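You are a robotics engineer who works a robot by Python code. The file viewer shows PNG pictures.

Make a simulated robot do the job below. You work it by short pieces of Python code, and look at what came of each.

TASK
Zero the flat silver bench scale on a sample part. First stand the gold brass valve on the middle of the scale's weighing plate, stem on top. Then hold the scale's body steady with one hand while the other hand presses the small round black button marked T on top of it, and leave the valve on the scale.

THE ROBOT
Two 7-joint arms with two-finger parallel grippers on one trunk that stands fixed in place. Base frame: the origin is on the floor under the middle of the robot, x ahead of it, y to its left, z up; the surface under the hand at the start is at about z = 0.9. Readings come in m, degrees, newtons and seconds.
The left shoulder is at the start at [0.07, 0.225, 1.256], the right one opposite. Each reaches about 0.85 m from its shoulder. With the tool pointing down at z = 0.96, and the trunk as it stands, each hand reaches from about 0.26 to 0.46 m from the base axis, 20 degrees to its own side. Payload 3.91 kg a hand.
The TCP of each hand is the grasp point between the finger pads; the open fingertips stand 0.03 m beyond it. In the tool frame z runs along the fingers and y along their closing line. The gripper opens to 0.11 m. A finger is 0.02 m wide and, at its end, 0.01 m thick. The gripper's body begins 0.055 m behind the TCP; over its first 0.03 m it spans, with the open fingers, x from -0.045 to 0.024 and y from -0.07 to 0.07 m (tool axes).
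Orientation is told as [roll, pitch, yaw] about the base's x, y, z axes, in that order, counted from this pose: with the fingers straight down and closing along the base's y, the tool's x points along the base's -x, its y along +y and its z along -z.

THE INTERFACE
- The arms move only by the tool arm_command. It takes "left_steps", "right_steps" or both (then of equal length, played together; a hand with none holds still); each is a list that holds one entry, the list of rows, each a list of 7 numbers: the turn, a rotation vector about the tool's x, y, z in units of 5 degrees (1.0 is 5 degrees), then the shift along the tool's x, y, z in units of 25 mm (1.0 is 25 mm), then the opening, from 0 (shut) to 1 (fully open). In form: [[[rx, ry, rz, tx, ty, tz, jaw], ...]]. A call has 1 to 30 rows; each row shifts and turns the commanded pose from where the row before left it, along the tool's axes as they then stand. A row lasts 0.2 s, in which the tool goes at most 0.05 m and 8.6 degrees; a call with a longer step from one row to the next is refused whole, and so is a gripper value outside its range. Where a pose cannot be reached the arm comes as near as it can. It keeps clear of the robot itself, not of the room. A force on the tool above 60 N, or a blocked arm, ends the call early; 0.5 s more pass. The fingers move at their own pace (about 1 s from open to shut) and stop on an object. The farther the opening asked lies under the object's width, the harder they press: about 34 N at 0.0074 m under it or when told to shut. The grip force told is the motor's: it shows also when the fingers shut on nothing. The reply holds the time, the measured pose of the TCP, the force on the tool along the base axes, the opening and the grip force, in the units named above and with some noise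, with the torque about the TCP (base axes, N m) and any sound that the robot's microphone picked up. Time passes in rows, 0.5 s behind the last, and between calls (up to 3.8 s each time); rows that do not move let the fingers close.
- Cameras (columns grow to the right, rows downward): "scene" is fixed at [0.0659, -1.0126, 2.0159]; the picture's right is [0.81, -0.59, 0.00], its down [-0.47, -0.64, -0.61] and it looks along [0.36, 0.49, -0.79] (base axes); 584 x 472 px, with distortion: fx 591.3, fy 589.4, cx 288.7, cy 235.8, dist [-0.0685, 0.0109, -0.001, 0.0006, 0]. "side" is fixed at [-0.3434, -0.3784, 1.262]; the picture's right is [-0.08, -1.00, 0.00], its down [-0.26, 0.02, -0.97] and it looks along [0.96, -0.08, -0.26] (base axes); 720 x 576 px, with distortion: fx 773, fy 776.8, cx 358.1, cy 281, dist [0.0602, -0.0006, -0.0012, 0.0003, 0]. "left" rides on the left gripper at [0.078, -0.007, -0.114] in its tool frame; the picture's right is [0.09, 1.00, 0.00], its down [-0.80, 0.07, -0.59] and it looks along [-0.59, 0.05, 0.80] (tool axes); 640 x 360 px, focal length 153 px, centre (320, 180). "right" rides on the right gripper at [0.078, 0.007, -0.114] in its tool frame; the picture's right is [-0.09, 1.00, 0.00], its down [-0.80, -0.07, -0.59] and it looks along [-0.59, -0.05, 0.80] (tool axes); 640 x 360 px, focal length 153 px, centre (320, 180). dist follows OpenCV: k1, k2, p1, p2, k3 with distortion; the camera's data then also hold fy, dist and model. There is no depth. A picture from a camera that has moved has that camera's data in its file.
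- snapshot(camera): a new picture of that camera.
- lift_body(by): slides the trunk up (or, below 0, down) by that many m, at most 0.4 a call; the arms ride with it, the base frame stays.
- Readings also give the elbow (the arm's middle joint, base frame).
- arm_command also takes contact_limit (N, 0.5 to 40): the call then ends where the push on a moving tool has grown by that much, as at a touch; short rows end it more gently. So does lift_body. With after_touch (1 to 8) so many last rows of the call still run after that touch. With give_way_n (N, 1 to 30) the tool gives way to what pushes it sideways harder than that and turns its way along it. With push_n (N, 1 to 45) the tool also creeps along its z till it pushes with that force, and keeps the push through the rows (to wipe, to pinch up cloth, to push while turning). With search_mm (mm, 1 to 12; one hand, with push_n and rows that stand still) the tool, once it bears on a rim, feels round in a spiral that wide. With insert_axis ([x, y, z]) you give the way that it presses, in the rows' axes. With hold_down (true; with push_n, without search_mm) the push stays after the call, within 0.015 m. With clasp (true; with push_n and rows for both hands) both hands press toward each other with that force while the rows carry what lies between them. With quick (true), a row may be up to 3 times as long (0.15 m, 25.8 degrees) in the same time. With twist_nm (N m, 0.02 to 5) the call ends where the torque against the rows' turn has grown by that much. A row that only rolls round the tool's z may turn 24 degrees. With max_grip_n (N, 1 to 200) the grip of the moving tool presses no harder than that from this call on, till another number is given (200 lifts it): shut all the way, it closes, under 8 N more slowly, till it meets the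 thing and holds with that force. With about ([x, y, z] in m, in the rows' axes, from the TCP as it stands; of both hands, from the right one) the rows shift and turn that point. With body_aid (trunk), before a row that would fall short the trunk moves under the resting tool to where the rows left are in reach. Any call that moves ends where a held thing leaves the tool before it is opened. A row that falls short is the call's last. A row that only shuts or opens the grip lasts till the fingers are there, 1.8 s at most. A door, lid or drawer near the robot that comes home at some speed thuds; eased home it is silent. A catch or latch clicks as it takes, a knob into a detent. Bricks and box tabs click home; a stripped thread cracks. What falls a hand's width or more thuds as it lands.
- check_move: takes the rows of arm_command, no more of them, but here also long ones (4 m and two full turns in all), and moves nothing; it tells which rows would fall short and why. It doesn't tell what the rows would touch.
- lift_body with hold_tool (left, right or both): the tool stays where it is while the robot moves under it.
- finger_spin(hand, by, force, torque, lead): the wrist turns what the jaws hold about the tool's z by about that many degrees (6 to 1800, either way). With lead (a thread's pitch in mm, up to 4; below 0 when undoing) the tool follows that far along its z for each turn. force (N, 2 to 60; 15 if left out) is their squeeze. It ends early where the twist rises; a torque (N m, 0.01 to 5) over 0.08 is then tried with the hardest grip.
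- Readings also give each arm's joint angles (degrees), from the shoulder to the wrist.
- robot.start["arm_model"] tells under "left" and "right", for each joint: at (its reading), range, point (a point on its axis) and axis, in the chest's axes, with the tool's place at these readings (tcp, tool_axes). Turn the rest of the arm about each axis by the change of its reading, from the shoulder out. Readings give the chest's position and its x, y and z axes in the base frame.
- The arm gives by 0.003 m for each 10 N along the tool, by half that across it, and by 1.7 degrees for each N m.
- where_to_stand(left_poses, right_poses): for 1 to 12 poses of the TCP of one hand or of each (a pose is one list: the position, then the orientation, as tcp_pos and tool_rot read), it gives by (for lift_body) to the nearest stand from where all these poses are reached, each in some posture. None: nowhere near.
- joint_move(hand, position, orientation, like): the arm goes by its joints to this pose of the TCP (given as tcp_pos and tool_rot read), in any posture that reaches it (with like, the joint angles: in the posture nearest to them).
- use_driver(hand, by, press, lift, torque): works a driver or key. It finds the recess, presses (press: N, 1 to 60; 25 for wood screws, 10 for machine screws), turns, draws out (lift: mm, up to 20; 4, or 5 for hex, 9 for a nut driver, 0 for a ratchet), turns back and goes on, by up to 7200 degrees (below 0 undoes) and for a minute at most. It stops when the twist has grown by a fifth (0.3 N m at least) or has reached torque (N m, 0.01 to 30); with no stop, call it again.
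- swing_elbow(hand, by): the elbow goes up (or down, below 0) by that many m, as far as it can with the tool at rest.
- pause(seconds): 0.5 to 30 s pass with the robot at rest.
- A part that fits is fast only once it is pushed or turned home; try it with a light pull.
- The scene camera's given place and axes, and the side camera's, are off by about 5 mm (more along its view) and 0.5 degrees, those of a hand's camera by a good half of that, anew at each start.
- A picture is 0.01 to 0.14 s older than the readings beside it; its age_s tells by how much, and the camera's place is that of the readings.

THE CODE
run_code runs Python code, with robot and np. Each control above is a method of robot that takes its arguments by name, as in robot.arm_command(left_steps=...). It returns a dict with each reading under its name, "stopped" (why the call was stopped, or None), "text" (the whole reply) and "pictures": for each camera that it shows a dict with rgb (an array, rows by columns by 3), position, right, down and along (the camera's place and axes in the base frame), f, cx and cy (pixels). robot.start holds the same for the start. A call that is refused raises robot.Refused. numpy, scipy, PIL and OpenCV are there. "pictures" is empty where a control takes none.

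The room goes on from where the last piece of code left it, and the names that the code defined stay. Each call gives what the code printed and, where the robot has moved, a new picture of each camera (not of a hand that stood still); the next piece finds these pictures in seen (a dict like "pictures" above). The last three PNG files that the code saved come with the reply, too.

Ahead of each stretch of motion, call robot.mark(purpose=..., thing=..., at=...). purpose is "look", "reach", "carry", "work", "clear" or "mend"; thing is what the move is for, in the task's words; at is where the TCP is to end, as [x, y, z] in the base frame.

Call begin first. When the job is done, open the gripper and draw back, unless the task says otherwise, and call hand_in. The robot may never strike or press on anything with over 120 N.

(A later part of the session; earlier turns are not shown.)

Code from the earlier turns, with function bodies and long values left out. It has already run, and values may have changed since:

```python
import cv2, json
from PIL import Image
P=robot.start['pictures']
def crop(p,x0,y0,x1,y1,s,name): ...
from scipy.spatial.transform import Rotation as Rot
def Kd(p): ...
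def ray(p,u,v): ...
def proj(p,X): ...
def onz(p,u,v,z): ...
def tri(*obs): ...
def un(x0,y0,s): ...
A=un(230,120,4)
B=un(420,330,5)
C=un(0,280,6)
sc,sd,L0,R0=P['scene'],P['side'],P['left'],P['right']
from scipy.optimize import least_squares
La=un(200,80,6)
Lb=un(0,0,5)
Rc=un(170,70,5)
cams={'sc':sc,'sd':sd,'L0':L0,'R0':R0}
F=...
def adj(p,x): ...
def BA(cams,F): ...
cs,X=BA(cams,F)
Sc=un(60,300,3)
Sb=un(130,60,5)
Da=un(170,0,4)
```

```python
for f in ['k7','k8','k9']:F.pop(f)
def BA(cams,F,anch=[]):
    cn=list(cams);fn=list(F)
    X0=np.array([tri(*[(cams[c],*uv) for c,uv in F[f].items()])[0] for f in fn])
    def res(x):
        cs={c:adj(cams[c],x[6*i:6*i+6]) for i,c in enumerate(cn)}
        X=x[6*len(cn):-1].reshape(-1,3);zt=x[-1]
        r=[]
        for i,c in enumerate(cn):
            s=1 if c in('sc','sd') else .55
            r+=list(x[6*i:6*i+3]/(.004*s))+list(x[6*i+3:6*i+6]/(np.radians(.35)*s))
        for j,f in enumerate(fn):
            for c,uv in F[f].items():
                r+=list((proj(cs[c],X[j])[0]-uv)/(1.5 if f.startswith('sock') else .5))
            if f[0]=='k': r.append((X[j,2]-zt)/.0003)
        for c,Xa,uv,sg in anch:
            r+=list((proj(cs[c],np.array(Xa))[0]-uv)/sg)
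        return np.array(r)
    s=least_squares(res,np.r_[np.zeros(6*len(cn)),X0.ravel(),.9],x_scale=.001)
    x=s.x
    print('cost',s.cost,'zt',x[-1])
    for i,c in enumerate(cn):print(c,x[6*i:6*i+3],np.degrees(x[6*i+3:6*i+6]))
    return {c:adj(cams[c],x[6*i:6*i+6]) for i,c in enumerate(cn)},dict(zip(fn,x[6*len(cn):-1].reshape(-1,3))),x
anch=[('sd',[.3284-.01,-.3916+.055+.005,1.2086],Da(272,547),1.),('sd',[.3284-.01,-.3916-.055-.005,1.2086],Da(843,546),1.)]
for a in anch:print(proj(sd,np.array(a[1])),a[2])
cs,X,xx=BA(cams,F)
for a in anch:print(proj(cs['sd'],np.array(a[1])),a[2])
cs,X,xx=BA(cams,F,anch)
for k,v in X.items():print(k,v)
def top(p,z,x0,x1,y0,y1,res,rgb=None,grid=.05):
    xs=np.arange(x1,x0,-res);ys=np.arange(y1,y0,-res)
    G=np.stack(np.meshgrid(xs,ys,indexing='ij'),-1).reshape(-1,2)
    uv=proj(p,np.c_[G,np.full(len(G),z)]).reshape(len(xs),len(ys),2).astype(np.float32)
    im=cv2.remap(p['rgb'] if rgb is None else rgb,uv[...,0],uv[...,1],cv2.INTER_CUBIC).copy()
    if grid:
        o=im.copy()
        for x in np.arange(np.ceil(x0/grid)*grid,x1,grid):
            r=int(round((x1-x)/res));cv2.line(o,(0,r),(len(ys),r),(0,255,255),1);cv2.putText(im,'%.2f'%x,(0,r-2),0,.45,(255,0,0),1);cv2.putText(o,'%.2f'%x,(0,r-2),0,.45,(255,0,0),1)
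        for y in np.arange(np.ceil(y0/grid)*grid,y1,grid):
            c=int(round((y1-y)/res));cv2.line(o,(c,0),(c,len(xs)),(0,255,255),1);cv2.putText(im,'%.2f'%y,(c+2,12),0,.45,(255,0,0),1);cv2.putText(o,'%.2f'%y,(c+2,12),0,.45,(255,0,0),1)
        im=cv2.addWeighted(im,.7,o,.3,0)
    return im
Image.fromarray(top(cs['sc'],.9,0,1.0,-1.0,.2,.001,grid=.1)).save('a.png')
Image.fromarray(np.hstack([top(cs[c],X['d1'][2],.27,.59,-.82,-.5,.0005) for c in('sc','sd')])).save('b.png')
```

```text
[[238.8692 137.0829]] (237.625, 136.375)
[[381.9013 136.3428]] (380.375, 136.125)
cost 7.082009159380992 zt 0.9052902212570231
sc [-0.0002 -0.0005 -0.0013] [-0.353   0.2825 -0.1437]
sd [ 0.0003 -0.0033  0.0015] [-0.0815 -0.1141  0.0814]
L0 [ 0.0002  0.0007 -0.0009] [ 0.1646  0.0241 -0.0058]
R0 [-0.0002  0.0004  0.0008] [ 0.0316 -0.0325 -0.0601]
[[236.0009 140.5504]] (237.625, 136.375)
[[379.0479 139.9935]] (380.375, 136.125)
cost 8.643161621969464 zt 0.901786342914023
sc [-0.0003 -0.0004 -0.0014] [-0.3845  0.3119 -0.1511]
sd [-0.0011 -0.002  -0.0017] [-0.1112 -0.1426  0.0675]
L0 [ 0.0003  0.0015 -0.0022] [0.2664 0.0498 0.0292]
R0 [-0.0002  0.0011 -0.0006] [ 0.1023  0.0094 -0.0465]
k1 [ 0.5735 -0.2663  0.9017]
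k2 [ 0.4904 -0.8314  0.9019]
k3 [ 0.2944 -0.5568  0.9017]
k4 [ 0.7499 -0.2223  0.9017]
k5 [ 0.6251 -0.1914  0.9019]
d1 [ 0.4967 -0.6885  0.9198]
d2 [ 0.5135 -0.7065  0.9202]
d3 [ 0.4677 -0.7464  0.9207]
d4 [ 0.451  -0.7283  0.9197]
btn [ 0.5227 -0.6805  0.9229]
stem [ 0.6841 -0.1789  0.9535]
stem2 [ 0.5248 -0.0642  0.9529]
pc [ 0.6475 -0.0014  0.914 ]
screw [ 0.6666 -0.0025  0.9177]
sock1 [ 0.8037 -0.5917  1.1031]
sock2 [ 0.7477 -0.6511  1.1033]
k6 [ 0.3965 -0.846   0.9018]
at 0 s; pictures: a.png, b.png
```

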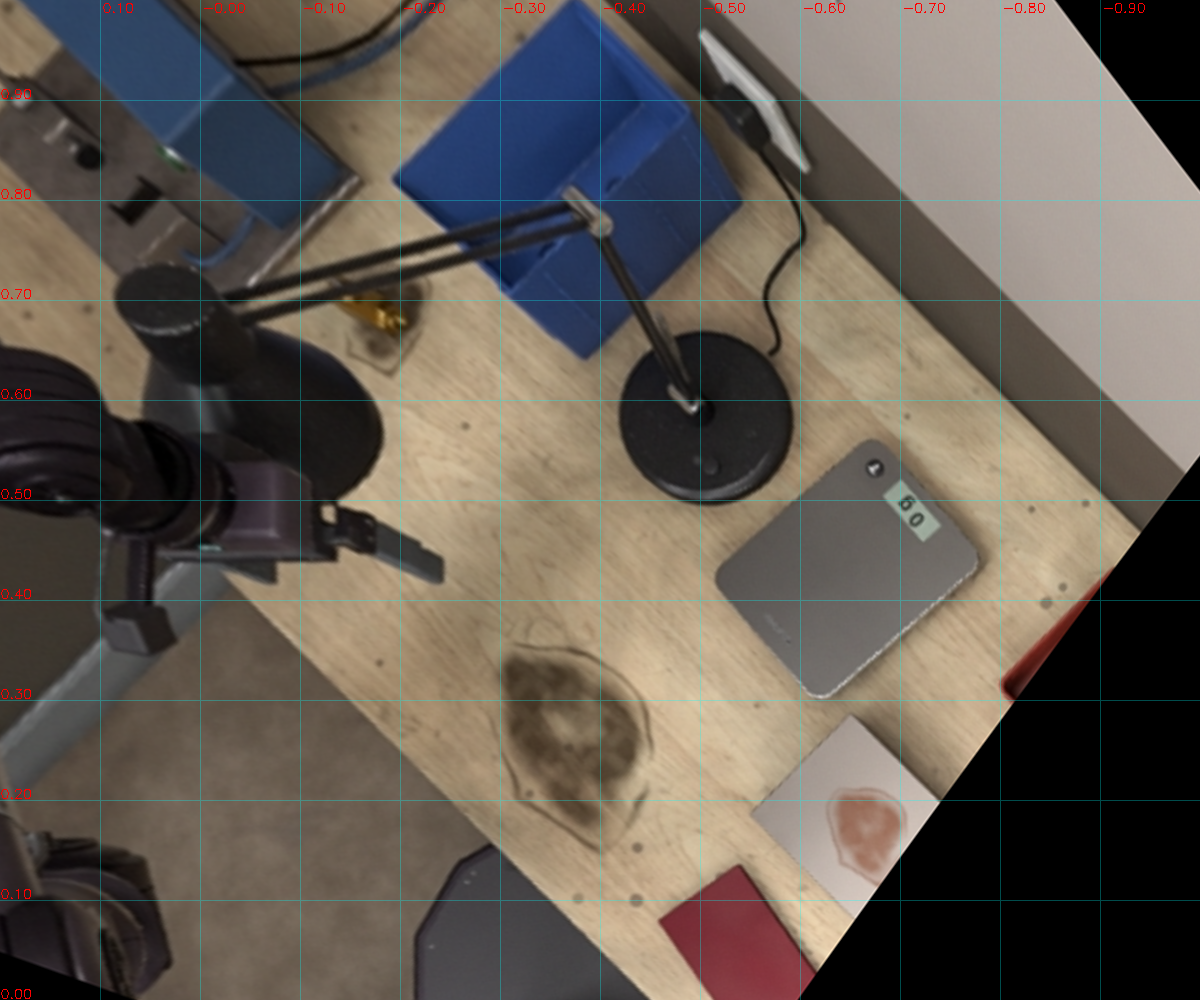

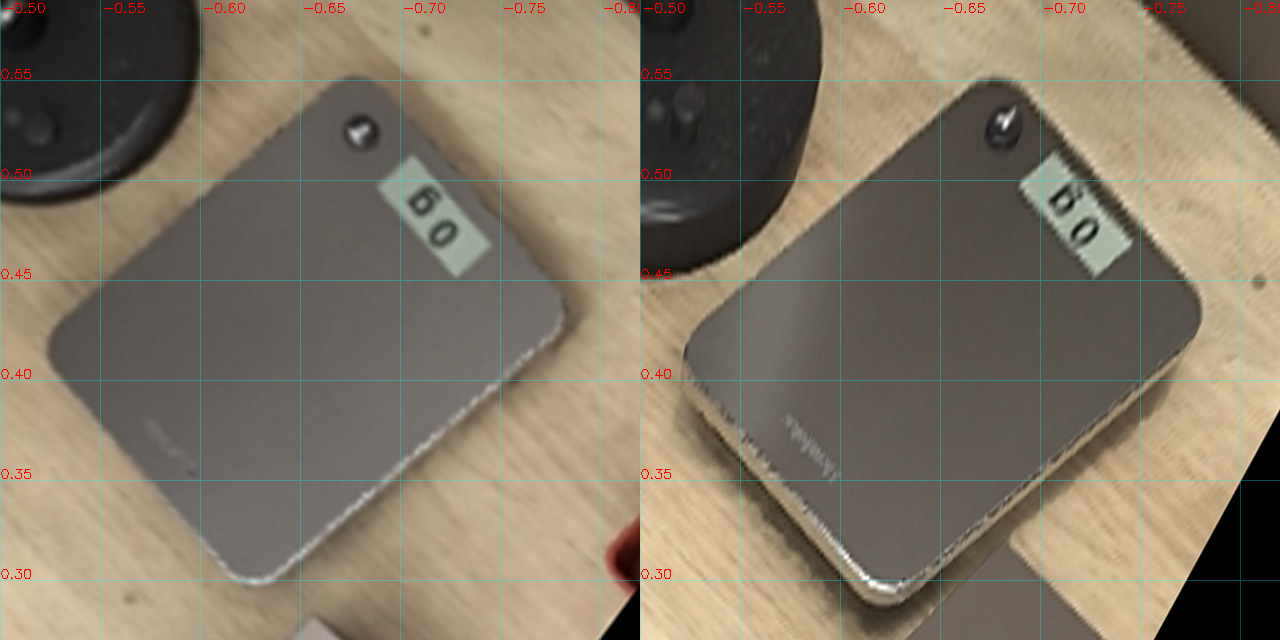

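```python
AM=robot.start['arm_model']
CH0=np.array(robot.start['chest position']);CA=np.array(robot.start['chest axes']).T
def fk(h,q,dz=0):
    m=AM[h];R=np.eye(3);t=np.zeros(3);pts=[]
    for i in range(7):
        p=np.array(m['point'][i]);a=np.array(m['axis'][i]);a=a/np.linalg.norm(a)
        pts.append(R@p+t)
        Ri=Rot.from_rotvec(a*np.radians(q[i]-m['at'][i])).as_matrix()
        t=t+R@(p-Ri@p);R=R@Ri
    pts.append(R@np.array(m['tcp'])+t)
    pts=np.array(pts)@CA.T+CH0+[0,0,dz]
    return pts,CA@R@np.array(m['tool_axes']).T
RD=np.diag([-1.,1,-1])
def R_of(rpy):return Rot.from_euler('xyz',rpy,degrees=True).as_matrix()@RD
def rpy_of(R):return Rot.from_matrix(R@RD).as_euler('xyz',degrees=True)
for h in AM:
    p,R=fk(h,AM[h]['at']);print(p[[1,3,7]],rpy_of(R))
from scipy.optimize import minimize
rng=np.random.default_rng(0)
def nearest(h,T,dzb=(-.3,.1)):
    best=None;lo,hi=np.array(AM[h]['range']).T
    for k in range(12):
        x0=np.r_[rng.uniform(lo,hi),-.1]
        def f(x):
            p,R=fk(h,x[:7],x[7]);return p[7]+.03*R[:,2]-T
        s=least_squares(f,x0,bounds=(np.r_[lo,dzb[0]],np.r_[hi,dzb[1]]),x_scale=np.r_[np.ones(7)*50,.3])
        if best is None or s.cost<best.cost:best=s
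    return best
for T in [(.415,-.525,.918),(.39,-.54,.918),(.36,-.565,.918)]:
    s=nearest('left',np.array(T));p,R=fk('left',s.x[:7],s.x[7]);print(T,s.fun,s.x,'\n',p,rpy_of(R))
print(robot.where_to_stand(left_poses=[[.41,-.50,.93,-75,0,0]]))
for y in(-.48,-.45,-.42,-.39,-.36):
    print(y,robot.where_to_stand(left_poses=[[.37,y,.935,-75,0,0]])['text'])
```

```text
[[ 0.0698  0.225   1.2562]
 [ 0.2163  0.1439  1.5059]
 [ 0.4848 -0.0696  1.2406]] [-0.0344 -0.0802 -0.    ]
[[ 0.0698 -0.225   1.2562]
 [ 0.0278 -0.4216  1.4799]
 [ 0.3255 -0.3898  1.2405]] [-0.0458 -0.1318 -0.0201]
(0.415, -0.525, 0.918) [-0.0049  0.0386  0.0005] [  83.695   -23.      -90.02     62.8535    0.0193   -3.2029 -103.8556   -0.3   ] 
 [[ 0.0698  0.155   0.9562]
 [ 0.0698  0.225   0.9562]
 [ 0.1521  0.1899  0.9471]
 [ 0.3364  0.0894  0.9267]
 [ 0.3768 -0.1934  0.9222]
 [ 0.3822 -0.2683  0.9216]
 [ 0.3891 -0.3228  0.9209]
 [ 0.4062 -0.4566  0.919 ]] [-83.9593  82.3568  13.2977]
(0.39, -0.54, 0.918) [-0.0044  0.051   0.0005] [  83.204   -23.      -90.019    65.2619    0.0251   -3.1994 -127.7543   -0.3   ] 
 [[ 0.0698  0.155   0.9562]
 [ 0.0698  0.225   0.9562]
 [ 0.152   0.1899  0.9464]
 [ 0.3362  0.0894  0.9244]
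 [ 0.3647 -0.1948  0.921 ]
 [ 0.3669 -0.2699  0.9207]
 [ 0.3716 -0.3247  0.9202]
 [ 0.3831 -0.4591  0.9188]] [-88.8851  59.0143   5.8645]
(0.36, -0.565, 0.918) [-0.0027  0.0743  0.0004] [ 82.5075 -23.     -90.0183  68.0451   0.0032  -3.1853  10.3335  -0.3   ] 
 [[ 0.0698  0.155   0.9562]
 [ 0.0697  0.225   0.9562]
 [ 0.1519  0.1899  0.9454]
 [ 0.3358  0.0894  0.9212]
 [ 0.3505 -0.1959  0.9192]
 [ 0.3491 -0.271   0.9194]
 [ 0.3511 -0.3259  0.9191]
 [ 0.3561 -0.4607  0.9185]] [  89.6949  -17.8231 -177.7816]
{'stopped': None, 'text': 'by: None', 'by': None, 'pictures': {}}
-0.48 by: None
-0.45 by: None
-0.42 by: -0.2
-0.39 by: -0.2
-0.36 by: -0.1
at 0 s; pictures: scene, side
```

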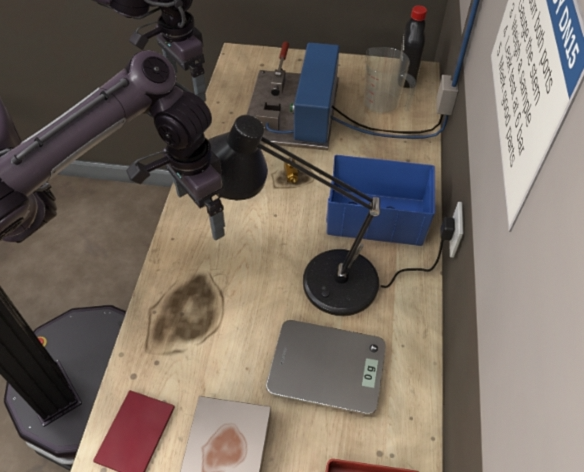

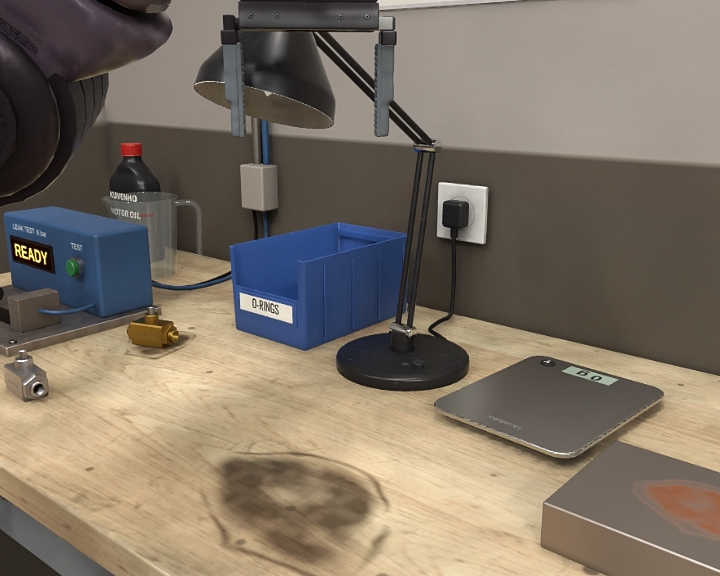

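```python
SC,SD=cs['sc'],cs['sd']
print('elbow',tri((SC,*Sb(1227,730)),(SD,*Da(1030,587))))
print('foot',tri((SC,*A(447,600)),(SD,403,331),(cs['R0'],*Rc(611,596)),(cs['L0'],*Lb(738,642))))
# shade rim: circle fit to side-camera ellipse and scene outline
rim_sd=[Da(*p) for p in [(97,350),(130,327),(200,328),(340,352),(450,382),(560,425),(630,462),(655,495),(620,513),(550,513),(450,497),(350,472),(200,420),(130,383)]]
rim_sc=[Sb(*p) for p in [(470,690),(530,700),(590,688),(630,663)]]
def circ(x,n=360):
    c=x[:3];a=np.array([x[3],x[4],-1.]);a/=np.linalg.norm(a);e1=np.cross(a,[1,0,0]);e1/=np.linalg.norm(e1);e2=np.cross(a,e1)
    t=np.linspace(0,2*np.pi,n)[:,None];return c+x[5]*(np.cos(t)*e1+np.sin(t)*e2),a
def f(x):
    c,_=circ(x,1500);u=proj(SD,c);w=proj(SC,c)
    return [np.linalg.norm(u-p,axis=1).min() for p in rim_sd]+[np.linalg.norm(w-p,axis=1).min() for p in rim_sc]
s=least_squares(f,[.43,-.345,1.235,-.2,.2,.07],x_scale=[.01,.01,.01,.1,.1,.01],diff_step=1e-3)
print(s.x,s.cost);rim,ax=circ(s.x);print(ax,rim.min(0),rim.max(0));rimc=s.x[:3]
for l in(.10,.12,.13,.14,.15):print(l,rimc-ax*l,proj(SC,rimc-ax*l),Sb(597,333))
# bin, tester, block
print('bin top corners',tri((SC,*A(420,142)),(SD,231,245)),tri((SC,*A(398,320)),(SD,302,261)),tri((SC,435,166),(SD,338,223)))
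print('tester top',tri((SC,*Sb(828,222)),(SD,97,234)),tri((SC,*Sb(1000,236)),(SD,147,226)))
print('block',tri((SC,*Sc(632,320)),(SD,*B(990,553))),tri((SC,*Sc(418,290)),(SD,543,502)))
print('lamp base',[onz(SC,*A(*p),.918) for p in[(295,640),(597,645),(450,517)]])
print('valve corners',[onz(SD,*C(*p),.9017) for p in[(793,381),(980,410)]])
print('valve ends',tri((SC,*A(254,243)),(SD,*C(1050,338))))
print(robot.check_move(right_steps=[[[0,0,0,0,0,8,1]]]))
ims=[robot.snapshot(camera='side')['pictures']['side']['rgb'].astype(float) for i in range(4)]
sda=dict(SD);sda['rgb']=np.mean(ims,0).astype(np.uint8)
g=dict(sda);g['rgb']=(255*(sda['rgb']/255.)**.6).astype(np.uint8)
crop(g,425,385,675,475,6,'a.png')
crop(sda,115,295,195,360,14,'b.png')
crop(R0,190,90,290,185,10,'c.png')
```

```text
elbow (array([ 0.6119, -0.5409,  1.1737]), [np.float64(0.0006), np.float64(0.0006)])
foot (array([ 0.5765, -0.5096,  0.9494]), [np.float64(0.0028), np.float64(0.0022), np.float64(0.0009), np.float64(0.0014)])
[ 0.4187 -0.3505  1.2292 -0.2655  0.2556  0.0666] 3.5379811609021288
[-0.2491  0.2399 -0.9383] [ 0.3542 -0.4151  1.2061] [ 0.4832 -0.2859  1.2522]
0.1 [ 0.4436 -0.3745  1.323 ] [[244.928  133.7856]] (249.0, 126.2)
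0.12 [ 0.4486 -0.3793  1.3418] [[248.3647 125.8536]] (249.0, 126.2)
0.13 [ 0.4511 -0.3817  1.3511] [[250.124  121.7954]] (249.0, 126.2)
0.14 [ 0.4536 -0.3841  1.3605] [[251.9114 117.6739]] (249.0, 126.2)
0.15 [ 0.4561 -0.3865  1.3699] [[253.7276 113.4877]] (249.0, 126.2)
bin top corners (array([ 0.7338, -0.286 ,  1.0272]), [np.float64(0.0002), np.float64(0.0002)]) (array([ 0.6384, -0.3846,  1.0255]), [np.float64(0.0005), np.float64(0.0005)]) (array([ 0.9023, -0.4471,  1.024 ]), [np.float64(0.0012), np.float64(0.0012)])
tester top (array([ 0.759 , -0.0981,  1.04  ]), [np.float64(0.0002), np.float64(0.0002)]) (array([ 0.8229, -0.1555,  1.0384]), [np.float64(0.0), np.float64(0.0)])
block (array([ 0.2788, -0.6645,  0.9409]), [np.float64(0.0007), np.float64(0.0007)]) (array([ 0.1818, -0.5668,  0.9396]), [np.float64(0.0006), np.float64(0.0006)])
lamp base [array([ 0.51  , -0.4633,  0.918 ]), array([ 0.6417, -0.5646,  0.918 ]), array([ 0.6319, -0.4492,  0.918 ])]
valve corners [array([ 0.6876, -0.1501,  0.9017]), array([ 0.6645, -0.1957,  0.9017])]
valve ends (array([ 0.669 , -0.2115,  0.9166]), [np.float64(0.0002), np.float64(0.0002)])
{'stopped': None, 'text': 'every row is in reach', 'every row is in reach': '', 'pictures': {}}
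at 0 s; pictures: scene, side, a.png, b.png, c.png
```

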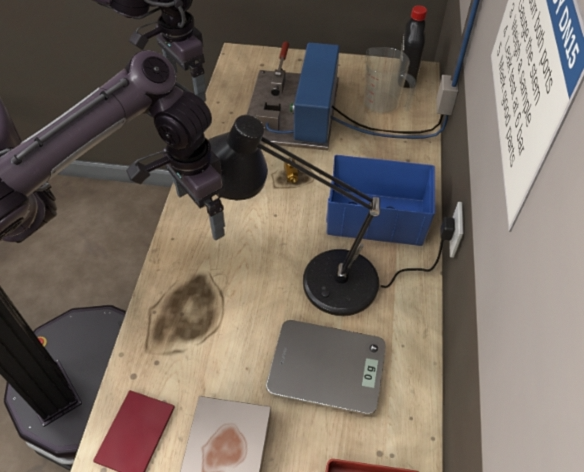

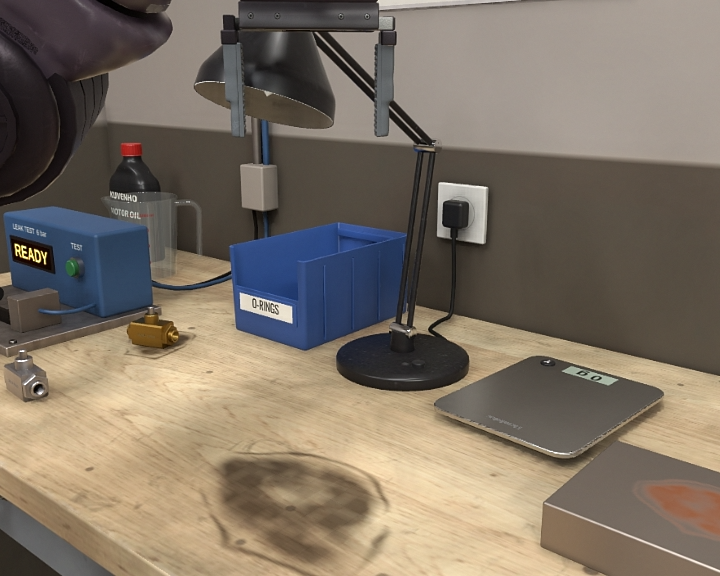

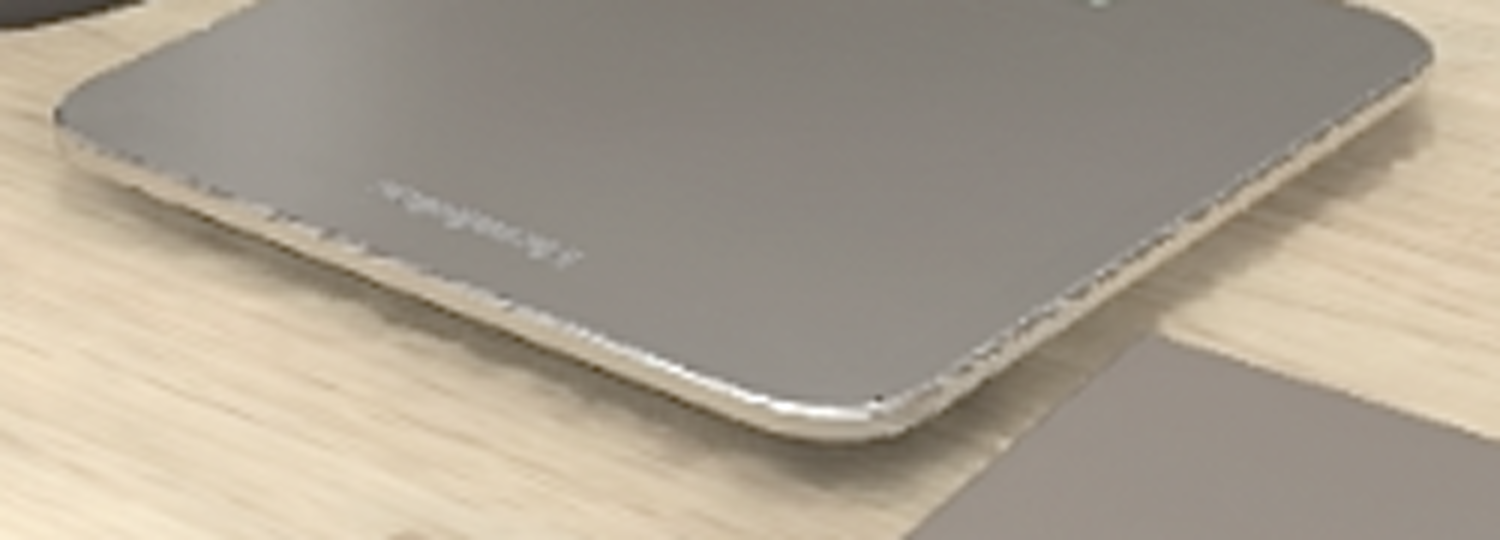

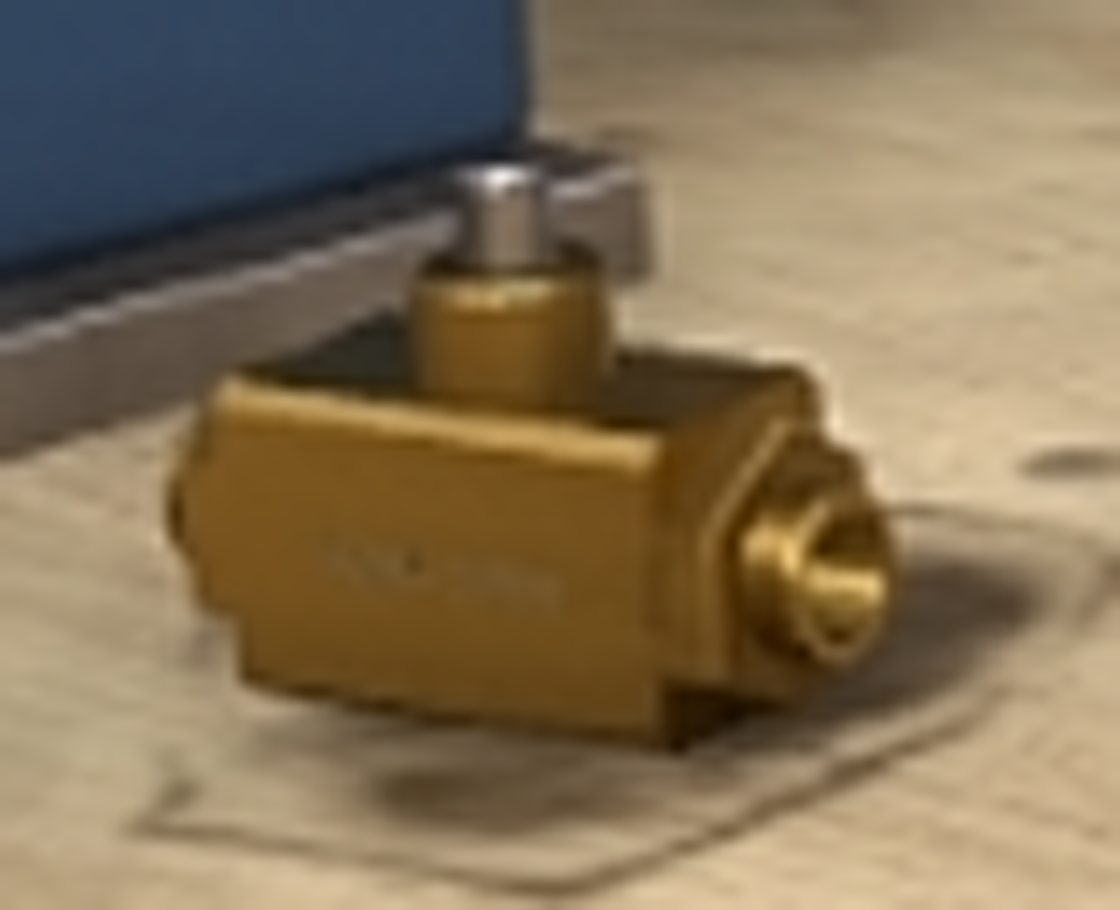

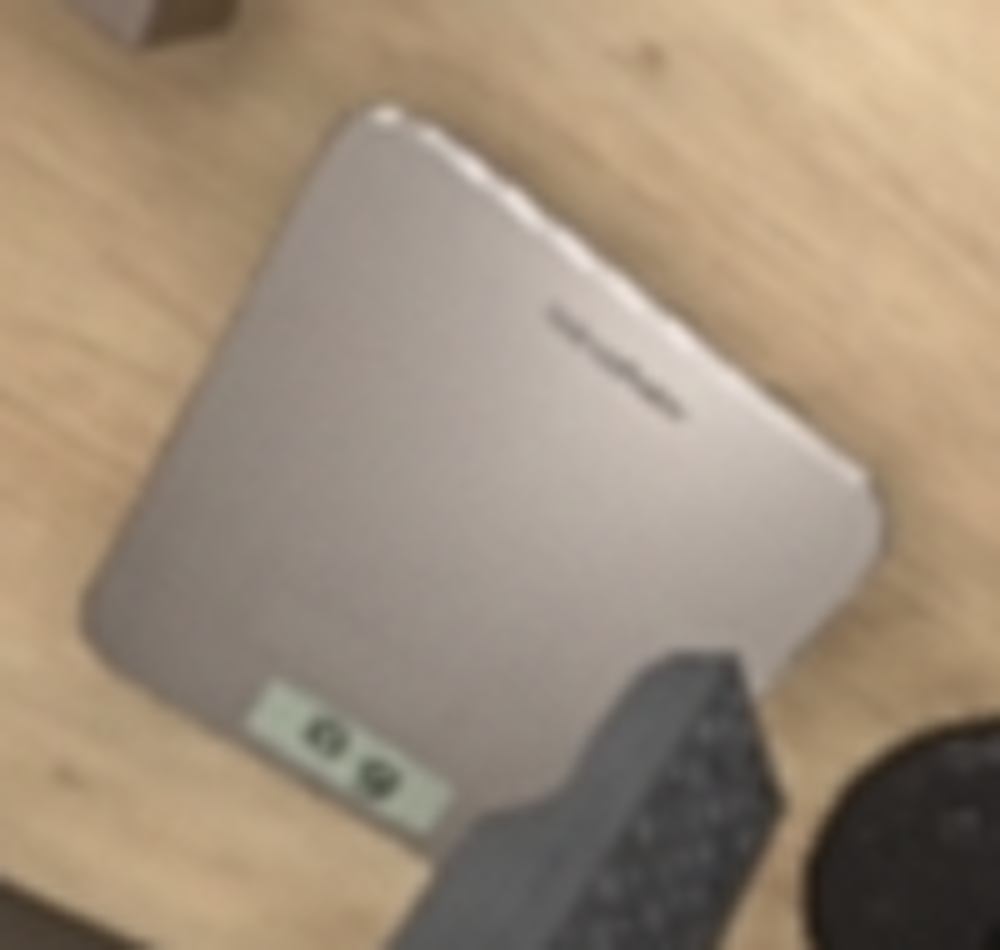

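```python
def Rdir(psi,th,camup=True):
    # fingers point to heading psi, th degrees below the horizontal
    p,t=np.radians([psi,th])
    z=np.array([np.cos(t)*np.cos(p),np.cos(t)*np.sin(p),-np.sin(t)])
    x=np.array([np.sin(t)*np.cos(p),np.sin(t)*np.sin(p),np.cos(t)])*(1 if camup else -1)
    return np.stack([x,np.cross(z,x),z],1)
def pose6(p,R):return [float(v) for v in np.r_[p,rpy_of(R)]]
for th in (30,36):
  for x in (.26,.30,.34):
    out=[]
    for y in(-.38,-.40,-.41,-.42,-.43,-.44):
        R=Rdir(-90+(x-.33)*100,th);p=np.array([x,y,.937])-.02*R[:,2]
        out.append((y,robot.where_to_stand(left_poses=[pose6(p,R)])['by']))
    print(th,x,out)
R=Rdir(-27,32);p=np.array([.686,-.179,.919])-.02*R[:,2]
print('pick',robot.where_to_stand(left_poses=[pose6(p,R)])['by'])
# scale outline fit
pts_sc={'near':[(203,835),(180,925),(160,1010)],'left':[(280,808),(420,835),(560,862)],'far':[(620,920),(606,1010),(590,1120)],'right':[(210,1103),(360,1134),(510,1166)]}
pts_sd={'near':[(150,415),(400,512),(600,582)],'left':[(150,325),(330,237),(500,153)],'far':[(720,155),(920,212),(1130,270)],'right':[(850,565),(1000,472),(1150,378)]}
E={k:np.array([onz(SC,*A(*p),.9198)[:2] for p in pts_sc[k]]+[onz(SD,*B(*p),.9198)[:2] for p in pts_sd[k]]) for k in pts_sc}
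def fs(x):
    u=np.array([np.cos(x[2]),np.sin(x[2])]);n=np.array([-u[1],u[0]])
    return np.r_[(E['near']-x[:2])@u+x[3],(E['far']-x[:2])@u-x[3],(E['left']-x[:2])@n-x[4],(E['right']-x[:2])@n+x[4]]
s=least_squares(fs,[.425,-.653,-.85,.107,.087]);print(s.x,np.degrees(s.x[2]),s.fun)
S0=s.x.copy()
print('front edge',[onz(SC,*p,.9017) for p in[Sc(25,512),Sc(210,0),Sb(80,990),Sb(436,0)]])
```

```text
30 0.26 [(-0.38, 0.0), (-0.4, -0.1), (-0.41, -0.1), (-0.42, -0.1), (-0.43, None), (-0.44, None)]
30 0.3 [(-0.38, 0.0), (-0.4, -0.1), (-0.41, -0.1), (-0.42, -0.1), (-0.43, -0.1), (-0.44, None)]
30 0.34 [(-0.38, -0.1), (-0.4, -0.1), (-0.41, -0.2), (-0.42, -0.2), (-0.43, -0.2), (-0.44, None)]
36 0.26 [(-0.38, 0.0), (-0.4, -0.1), (-0.41, None), (-0.42, None), (-0.43, None), (-0.44, None)]
36 0.3 [(-0.38, 0.0), (-0.4, -0.1), (-0.41, -0.1), (-0.42, None), (-0.43, None), (-0.44, None)]
36 0.34 [(-0.38, -0.1), (-0.4, -0.2), (-0.41, -0.2), (-0.42, None), (-0.43, None), (-0.44, None)]
pick -0.2
[ 0.4243 -0.6525 -0.8495  0.109   0.0835] -48.67465740512793 [ 0.001   0.001   0.0018 -0.0011 -0.0023 -0.0005  0.0008 -0.     -0.0004  0.     -0.0005  0.      0.0003  0.0001 -0.0002 -0.0018 -0.0002  0.0019
  0.0012  0.0011  0.0004  0.0003 -0.001  -0.0021]
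front edge [array([-0.0871, -0.533 ,  0.9017]), array([ 0.178 , -0.2715,  0.9017]), array([ 0.2603, -0.1919,  0.9017]), array([0.7885, 0.3418, 0.9017])]
at 0 s; pictures: scene, side
```

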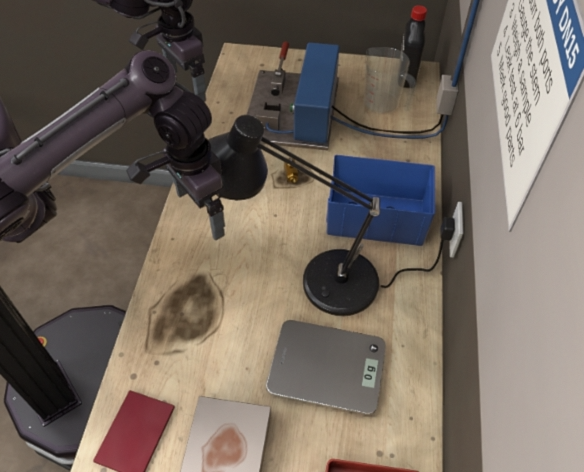

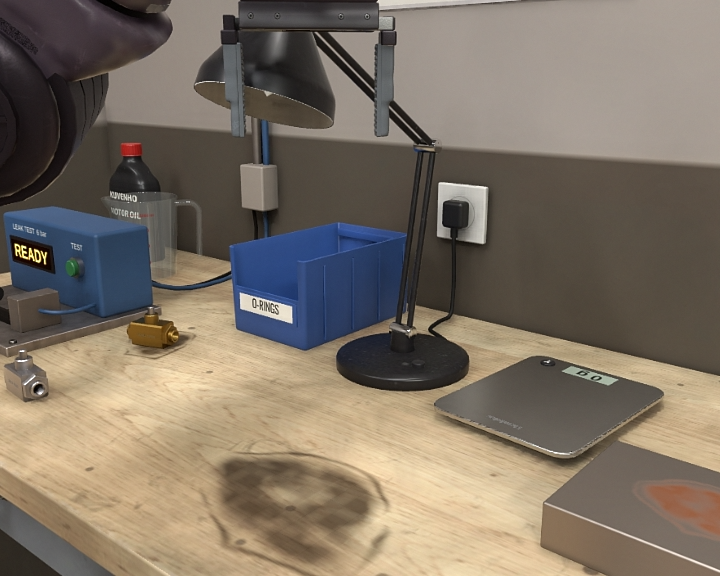

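```python
def rodr(a,t):
    K=np.array([[0,-a[2],a[1]],[a[2],0,-a[0]],[-a[1],a[0],0]]);return np.eye(3)+np.sin(t)*K+(1-np.cos(t))*K@K
MD={h:dict(P=np.array(AM[h]['point']),Ax=np.array(AM[h]['axis'])/np.linalg.norm(AM[h]['axis'],axis=1)[:,None],at=np.array(AM[h]['at']),rng=np.array(AM[h]['range']),tcp=np.array(AM[h]['tcp']),T=np.array(AM[h]['tool_axes']).T) for h in AM}
def fkj(h,q,dz=0):
    m=MD[h];R=CA.copy();t=CH0+[0,0,dz];pts=[];axs=[]
    for i in range(7):
        p=m['P'][i];a=m['Ax'][i];pts.append(R@p+t);axs.append(R@a)
        Ri=rodr(a,np.radians(q[i]-m['at'][i]));t=t+R@(p-Ri@p);R=R@Ri
    pts.append(R@m['tcp']+t);pts=np.array(pts);axs=np.array(axs)
    J=np.vstack([np.cross(axs,pts[7]-pts[:7]).T,axs.T])
    return pts,R@m['T'],J,axs
def ik(h,q,p,R,dz,it=60,mar=1.):
    q=np.array(q,float);lo,hi=MD[h]['rng'].T;lo=lo+mar;hi=hi-mar;W=np.r_[1,1,1,.3,.3,.3]
    for k in range(it):
        pts,Rq,J,_=fkj(h,q,dz)
        e=np.r_[p-pts[7],Rot.from_matrix(R@Rq.T).as_rotvec()]*W
        if np.linalg.norm(e)<1e-4:break
        Jw=J*W[:,None];free=np.ones(7,bool)
        for _ in range(4):
            Jf=Jw*free;dq=np.degrees(Jf.T@np.linalg.solve(Jf@Jf.T+4e-4*np.eye(6),e))
            bad=((q<=lo+1e-6)&(dq<0))|((q>=hi-1e-6)&(dq>0))
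            if not bad.any():break
            free&=~bad
        dq*=min(1,15/(abs(dq).max()+1e-9));q=np.clip(q+dq,lo,hi)
    return q,np.linalg.norm(e)
def seg(a,b,n):return np.linspace(a,b,n)
def spheres(h,q,dz):
    p,R,J,ax_=fkj(h,q,dz);S=[];N=[]
    def add(P_,r,n):
        for c in np.atleast_2d(P_):S.append(np.r_[c,r]);N.append(n)
    add(seg(p[1],p[3],9),.055,'upper');add(p[3],.065,'elbow');add(seg(p[3],p[4],11),.042,'fore');add(seg(p[4],p[5],4),.048,'j5')
    add(seg(p[5]-.015*ax_[5],p[5]+.015*ax_[5],2),.05,'j6');add(seg(p[5],p[7]-.12*R[:,2],3),.042,'j7')
    T=lambda v:p[7]+np.array(v)@R.T
    add(T([[x,y,z] for x in(-.03,.009) for y in np.linspace(-.06,.06,6) for z in(-.07,-.1)]),.018,'body')
    add(T([[.083,y,-.122] for y in(-.015,.015)]),.026,'cam')
    return np.array(S),N
e1=np.cross(ax,[1,0,0]);e1/=np.linalg.norm(e1);e2=np.cross(ax,e1)
LP=[]
for l,r in[(0,.068),(0,.045),(0,.02),(.02,.064),(.04,.052),(.06,.04),(.08,.026),(.1,.024),(.122,.024),(.122,.01)]:
    for t in np.linspace(0,2*np.pi,24,endpoint=False):LP.append(np.r_[rimc-ax*l+r*(np.cos(t)*e1+np.sin(t)*e2),0])
for c in np.vstack([seg([.455,-.385,1.32],[.612,-.541,1.174],20),seg([.612,-.541,1.174],[.577,-.51,.93],20)]):LP.append(np.r_[c,.015])
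LP=np.array(LP)
def boxd(S,c,u,hl,hw,zt):
    u=np.array(u)/np.linalg.norm(u);n=np.array([-u[1],u[0]]);d=S[:,:2]-c
    v=np.stack([abs(d@u)-hl,abs(d@n)-hw,S[:,2]-zt],1)
    return np.linalg.norm(np.maximum(v,0),axis=1)+np.minimum(v.max(1),0)-S[:,3]
OB={'table':([.465,-.465],[1,-1],.34,1.0,.902),'bin':([.77,-.416],[.72,-.69],.12,.072,1.027),'tester':([.865,-.045],[.74,-.67],.045,.11,1.04),'clamp':([.77,.07],[.74,-.67],.04,.13,.975),
'valve2':([.525,-.064],[.85,.5],.038,.016,.954),'block':([.16,-.69],[.705,-.71],.07,.10,.941),'wall':([.81,-.81],[1,-1],.15,2,3),'tray':([.25,-.98],[.7,-.7],.08,.17,.95)}
def clear(h,q,dz):
    S,N=spheres(h,q,dz)
    D=(np.linalg.norm(S[:,None,:3]-LP[None,:,:3],axis=2)-LP[None,:,3]).min(1)-S[:,3]
    out={'lamp':(round(float(D.min()),3),N[D.argmin()])}
    for k,v in OB.items():
        D=boxd(S,*v);out[k]=(round(float(D.min()),3),N[D.argmin()])
    return out
def short(c,lim=.06):return {k:v for k,v in c.items() if v[0]<lim}
def fam(h,p,R,dz,n=50):
    sols=[]
    for k in range(n):
        q,e=ik(h,rng.uniform(*MD[h]['rng'].T),p,R,dz,80)
        if e<5e-4 and all(abs(q-s).max()>15 for s in sols):sols.append(q)
    for q in sorted(sols,key=lambda q:q[0]):print('   ',q.round(0),fkj(h,q,dz)[0][3].round(2),short(clear(h,q,dz)))
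    return sols
for h in AM:print(h,short(clear(h,AM[h]['at'],0),.1))
im=cv2.resize(sc['rgb'],None,fx=2,fy=2)
for h in AM:
    for s_ in spheres(h,AM[h]['at'],0)[0]:
        uv=proj(SC,s_[:3])[0]*2;r=s_[3]*591*2/((s_[:3]-SC['position'])@SC['along']);cv2.circle(im,(int(uv[0]),int(uv[1])),int(r),(0,255,0),1)
Image.fromarray(im[:600,:700]).save('a.png')
for dz in(-.1,-.15,-.2):
    print('dz',dz)
    R=Rdir(-27,32);print(' pick');fam('left',np.array([.686,-.179,.919])-.02*R[:,2],R,dz)
    R=Rdir(-92,32);print(' place');fam('left',np.array([.31,-.41,.937])-.02*R[:,2],R,dz)
```

```text
left {}
right {'lamp': (0.02, 'body')}
dz -0.1
 pick
    [  61.   -1.  -66.   66.  -20.  -46. -111.] [0.34 0.2  1.02] {'table': (0.021, 'body'), 'clamp': (0.054, 'body'), 'valve2': (0.015, 'j6')}
    [ 78.   1. -89.  64. -27. -36. -79.] [0.36 0.21 1.1 ] {'table': (0.021, 'body'), 'clamp': (0.054, 'body'), 'valve2': (0.014, 'j6')}
    [  87.   -1. -103.   64.  -28.  -31.  -64.] [0.37 0.2  1.14] {'table': (0.021, 'body'), 'clamp': (0.054, 'body'), 'valve2': (0.015, 'j6')}
    [  98.   -6. -119.   65.  -26.  -24.  -46.] [0.36 0.18 1.19] {'table': (0.021, 'body'), 'clamp': (0.054, 'body'), 'valve2': (0.017, 'j6')}
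    [ 106.  -13. -132.   65.  -22.  -18.  -30.] [0.35 0.15 1.22] {'table': (0.021, 'body'), 'clamp': (0.054, 'body'), 'valve2': (0.02, 'j6')}
    [ 113.  -21. -146.   66.  -17.  -14.  -14.] [0.33 0.11 1.25] {'table': (0.021, 'body'), 'clamp': (0.054, 'body'), 'valve2': (0.023, 'j6')}
 place
    [  45.  -22.  -64.   75.  -49.  -31. -133.] [0.27 0.1  0.97] {'table': (0.039, 'body')}
    [  91.  -19. -104.   80.  -19.   -5.  -83.] [0.35 0.11 1.16] {'table': (0.039, 'body')}
dz -0.15
 pick
    [  42.  -18.  -35.   70.    6.  -57. -170.] [0.27 0.12 0.91] {'table': (0.021, 'body'), 'clamp': (0.054, 'body'), 'valve2': (0.001, 'j5')}
    [  47.  -12.  -41.   70.   -6.  -57. -151.] [0.29 0.15 0.92] {'table': (0.021, 'body'), 'clamp': (0.054, 'body'), 'valve2': (0.009, 'j5')}
    [  53.   -7.  -49.   69.  -16.  -55. -133.] [0.31 0.18 0.94] {'table': (0.021, 'body'), 'clamp': (0.054, 'body'), 'valve2': (0.019, 'j6')}
    [ 72.   1. -71.  67. -32. -44. -94.] [0.36 0.21 1.02] {'table': (0.021, 'body'), 'clamp': (0.054, 'body'), 'valve2': (0.014, 'j6')}
    [ 82.   1. -84.  66. -35. -37. -77.] [0.37 0.21 1.06] {'table': (0.021, 'body'), 'clamp': (0.054, 'body'), 'valve2': (0.014, 'j6')}
    [  97.   -2. -106.   67.  -33.  -26.  -54.] [0.37 0.2  1.14] {'table': (0.021, 'body'), 'clamp': (0.054, 'body'), 'valve2': (0.016, 'j6')}
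    [ 107.   -7. -122.   67.  -29.  -18.  -37.] [0.35 0.17 1.18] {'table': (0.021, 'body'), 'clamp': (0.054, 'body'), 'valve2': (0.019, 'j6')}
    [ 121.  -21. -146.   69.  -17.   -9.  -10.] [0.32 0.11 1.23] {'table': (0.021, 'body'), 'clamp': (0.054, 'body'), 'valve2': (0.024, 'j6')}
 place
    [  58.  -22.  -66.   77.  -52.  -26. -119.] [0.3  0.1  0.97] {'table': (0.039, 'body')}
    [  75.  -18.  -81.   79.  -41.  -14. -102.] [0.34 0.11 1.04] {'table': (0.039, 'body')}
    [ 91. -18. -94.  81. -28.  -5. -85.] [0.35 0.11 1.11] {'table': (0.039, 'body')}
    [ 111.  -22. -111.   83.   -8.    1.  -63.] [0.33 0.1  1.2 ] {'table': (0.039, 'body')}
dz -0.2
 pick
    [  49.  -16.  -36.   71.   -4.  -62. -157.] [0.29 0.13 0.88] {'table': (0.021, 'fore'), 'clamp': (0.054, 'body'), 'valve2': (-0.001, 'j5')}
    [  54.  -11.  -41.   71.  -17.  -61. -140.] [0.31 0.16 0.89] {'table': (0.021, 'body'), 'clamp': (0.054, 'body'), 'valve2': (0.011, 'j5')}
    [  67.   -3.  -55.   68.  -35.  -52. -106.] [0.35 0.19 0.95] {'table': (0.021, 'body'), 'clamp': (0.054, 'body'), 'valve2': (0.015, 'j6')}
    [ 83.   0. -76.  66. -42. -40. -79.] [0.37 0.21 1.02] {'table': (0.021, 'body'), 'clamp': (0.054, 'body'), 'valve2': (0.014, 'j6')}
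    [ 98.  -1. -98.  67. -40. -26. -57.] [0.37 0.2  1.1 ] {'table': (0.021, 'body'), 'clamp': (0.054, 'body'), 'valve2': (0.016, 'j6')}
    [ 112.   -7. -119.   68.  -33.  -15.  -36.] [0.35 0.17 1.16] {'table': (0.021, 'body'), 'clamp': (0.054, 'body'), 'valve2': (0.019, 'j6')}
    [ 126.  -18. -141.   70.  -20.   -6.  -12.] [0.31 0.12 1.21] {'table': (0.021, 'body'), 'clamp': (0.054, 'body'), 'valve2': (0.024, 'j6')}
 place
    [  71.  -22.  -68.   78.  -53.  -20. -106.] [0.33 0.1  0.97] {'table': (0.039, 'body')}
    [ 86. -18. -81.  80. -41.  -8. -91.] [0.35 0.11 1.04] {'table': (0.039, 'body')}
    [ 109.  -18. -100.   83.  -20.    2.  -68.] [0.33 0.11 1.14] {'table': (0.039, 'body')}
    [ 123.  -22. -111.   84.   -4.    5.  -53.] [0.3 0.1 1.2] {'table': (0.039, 'body')}
at 0 s; pictures: a.png
```

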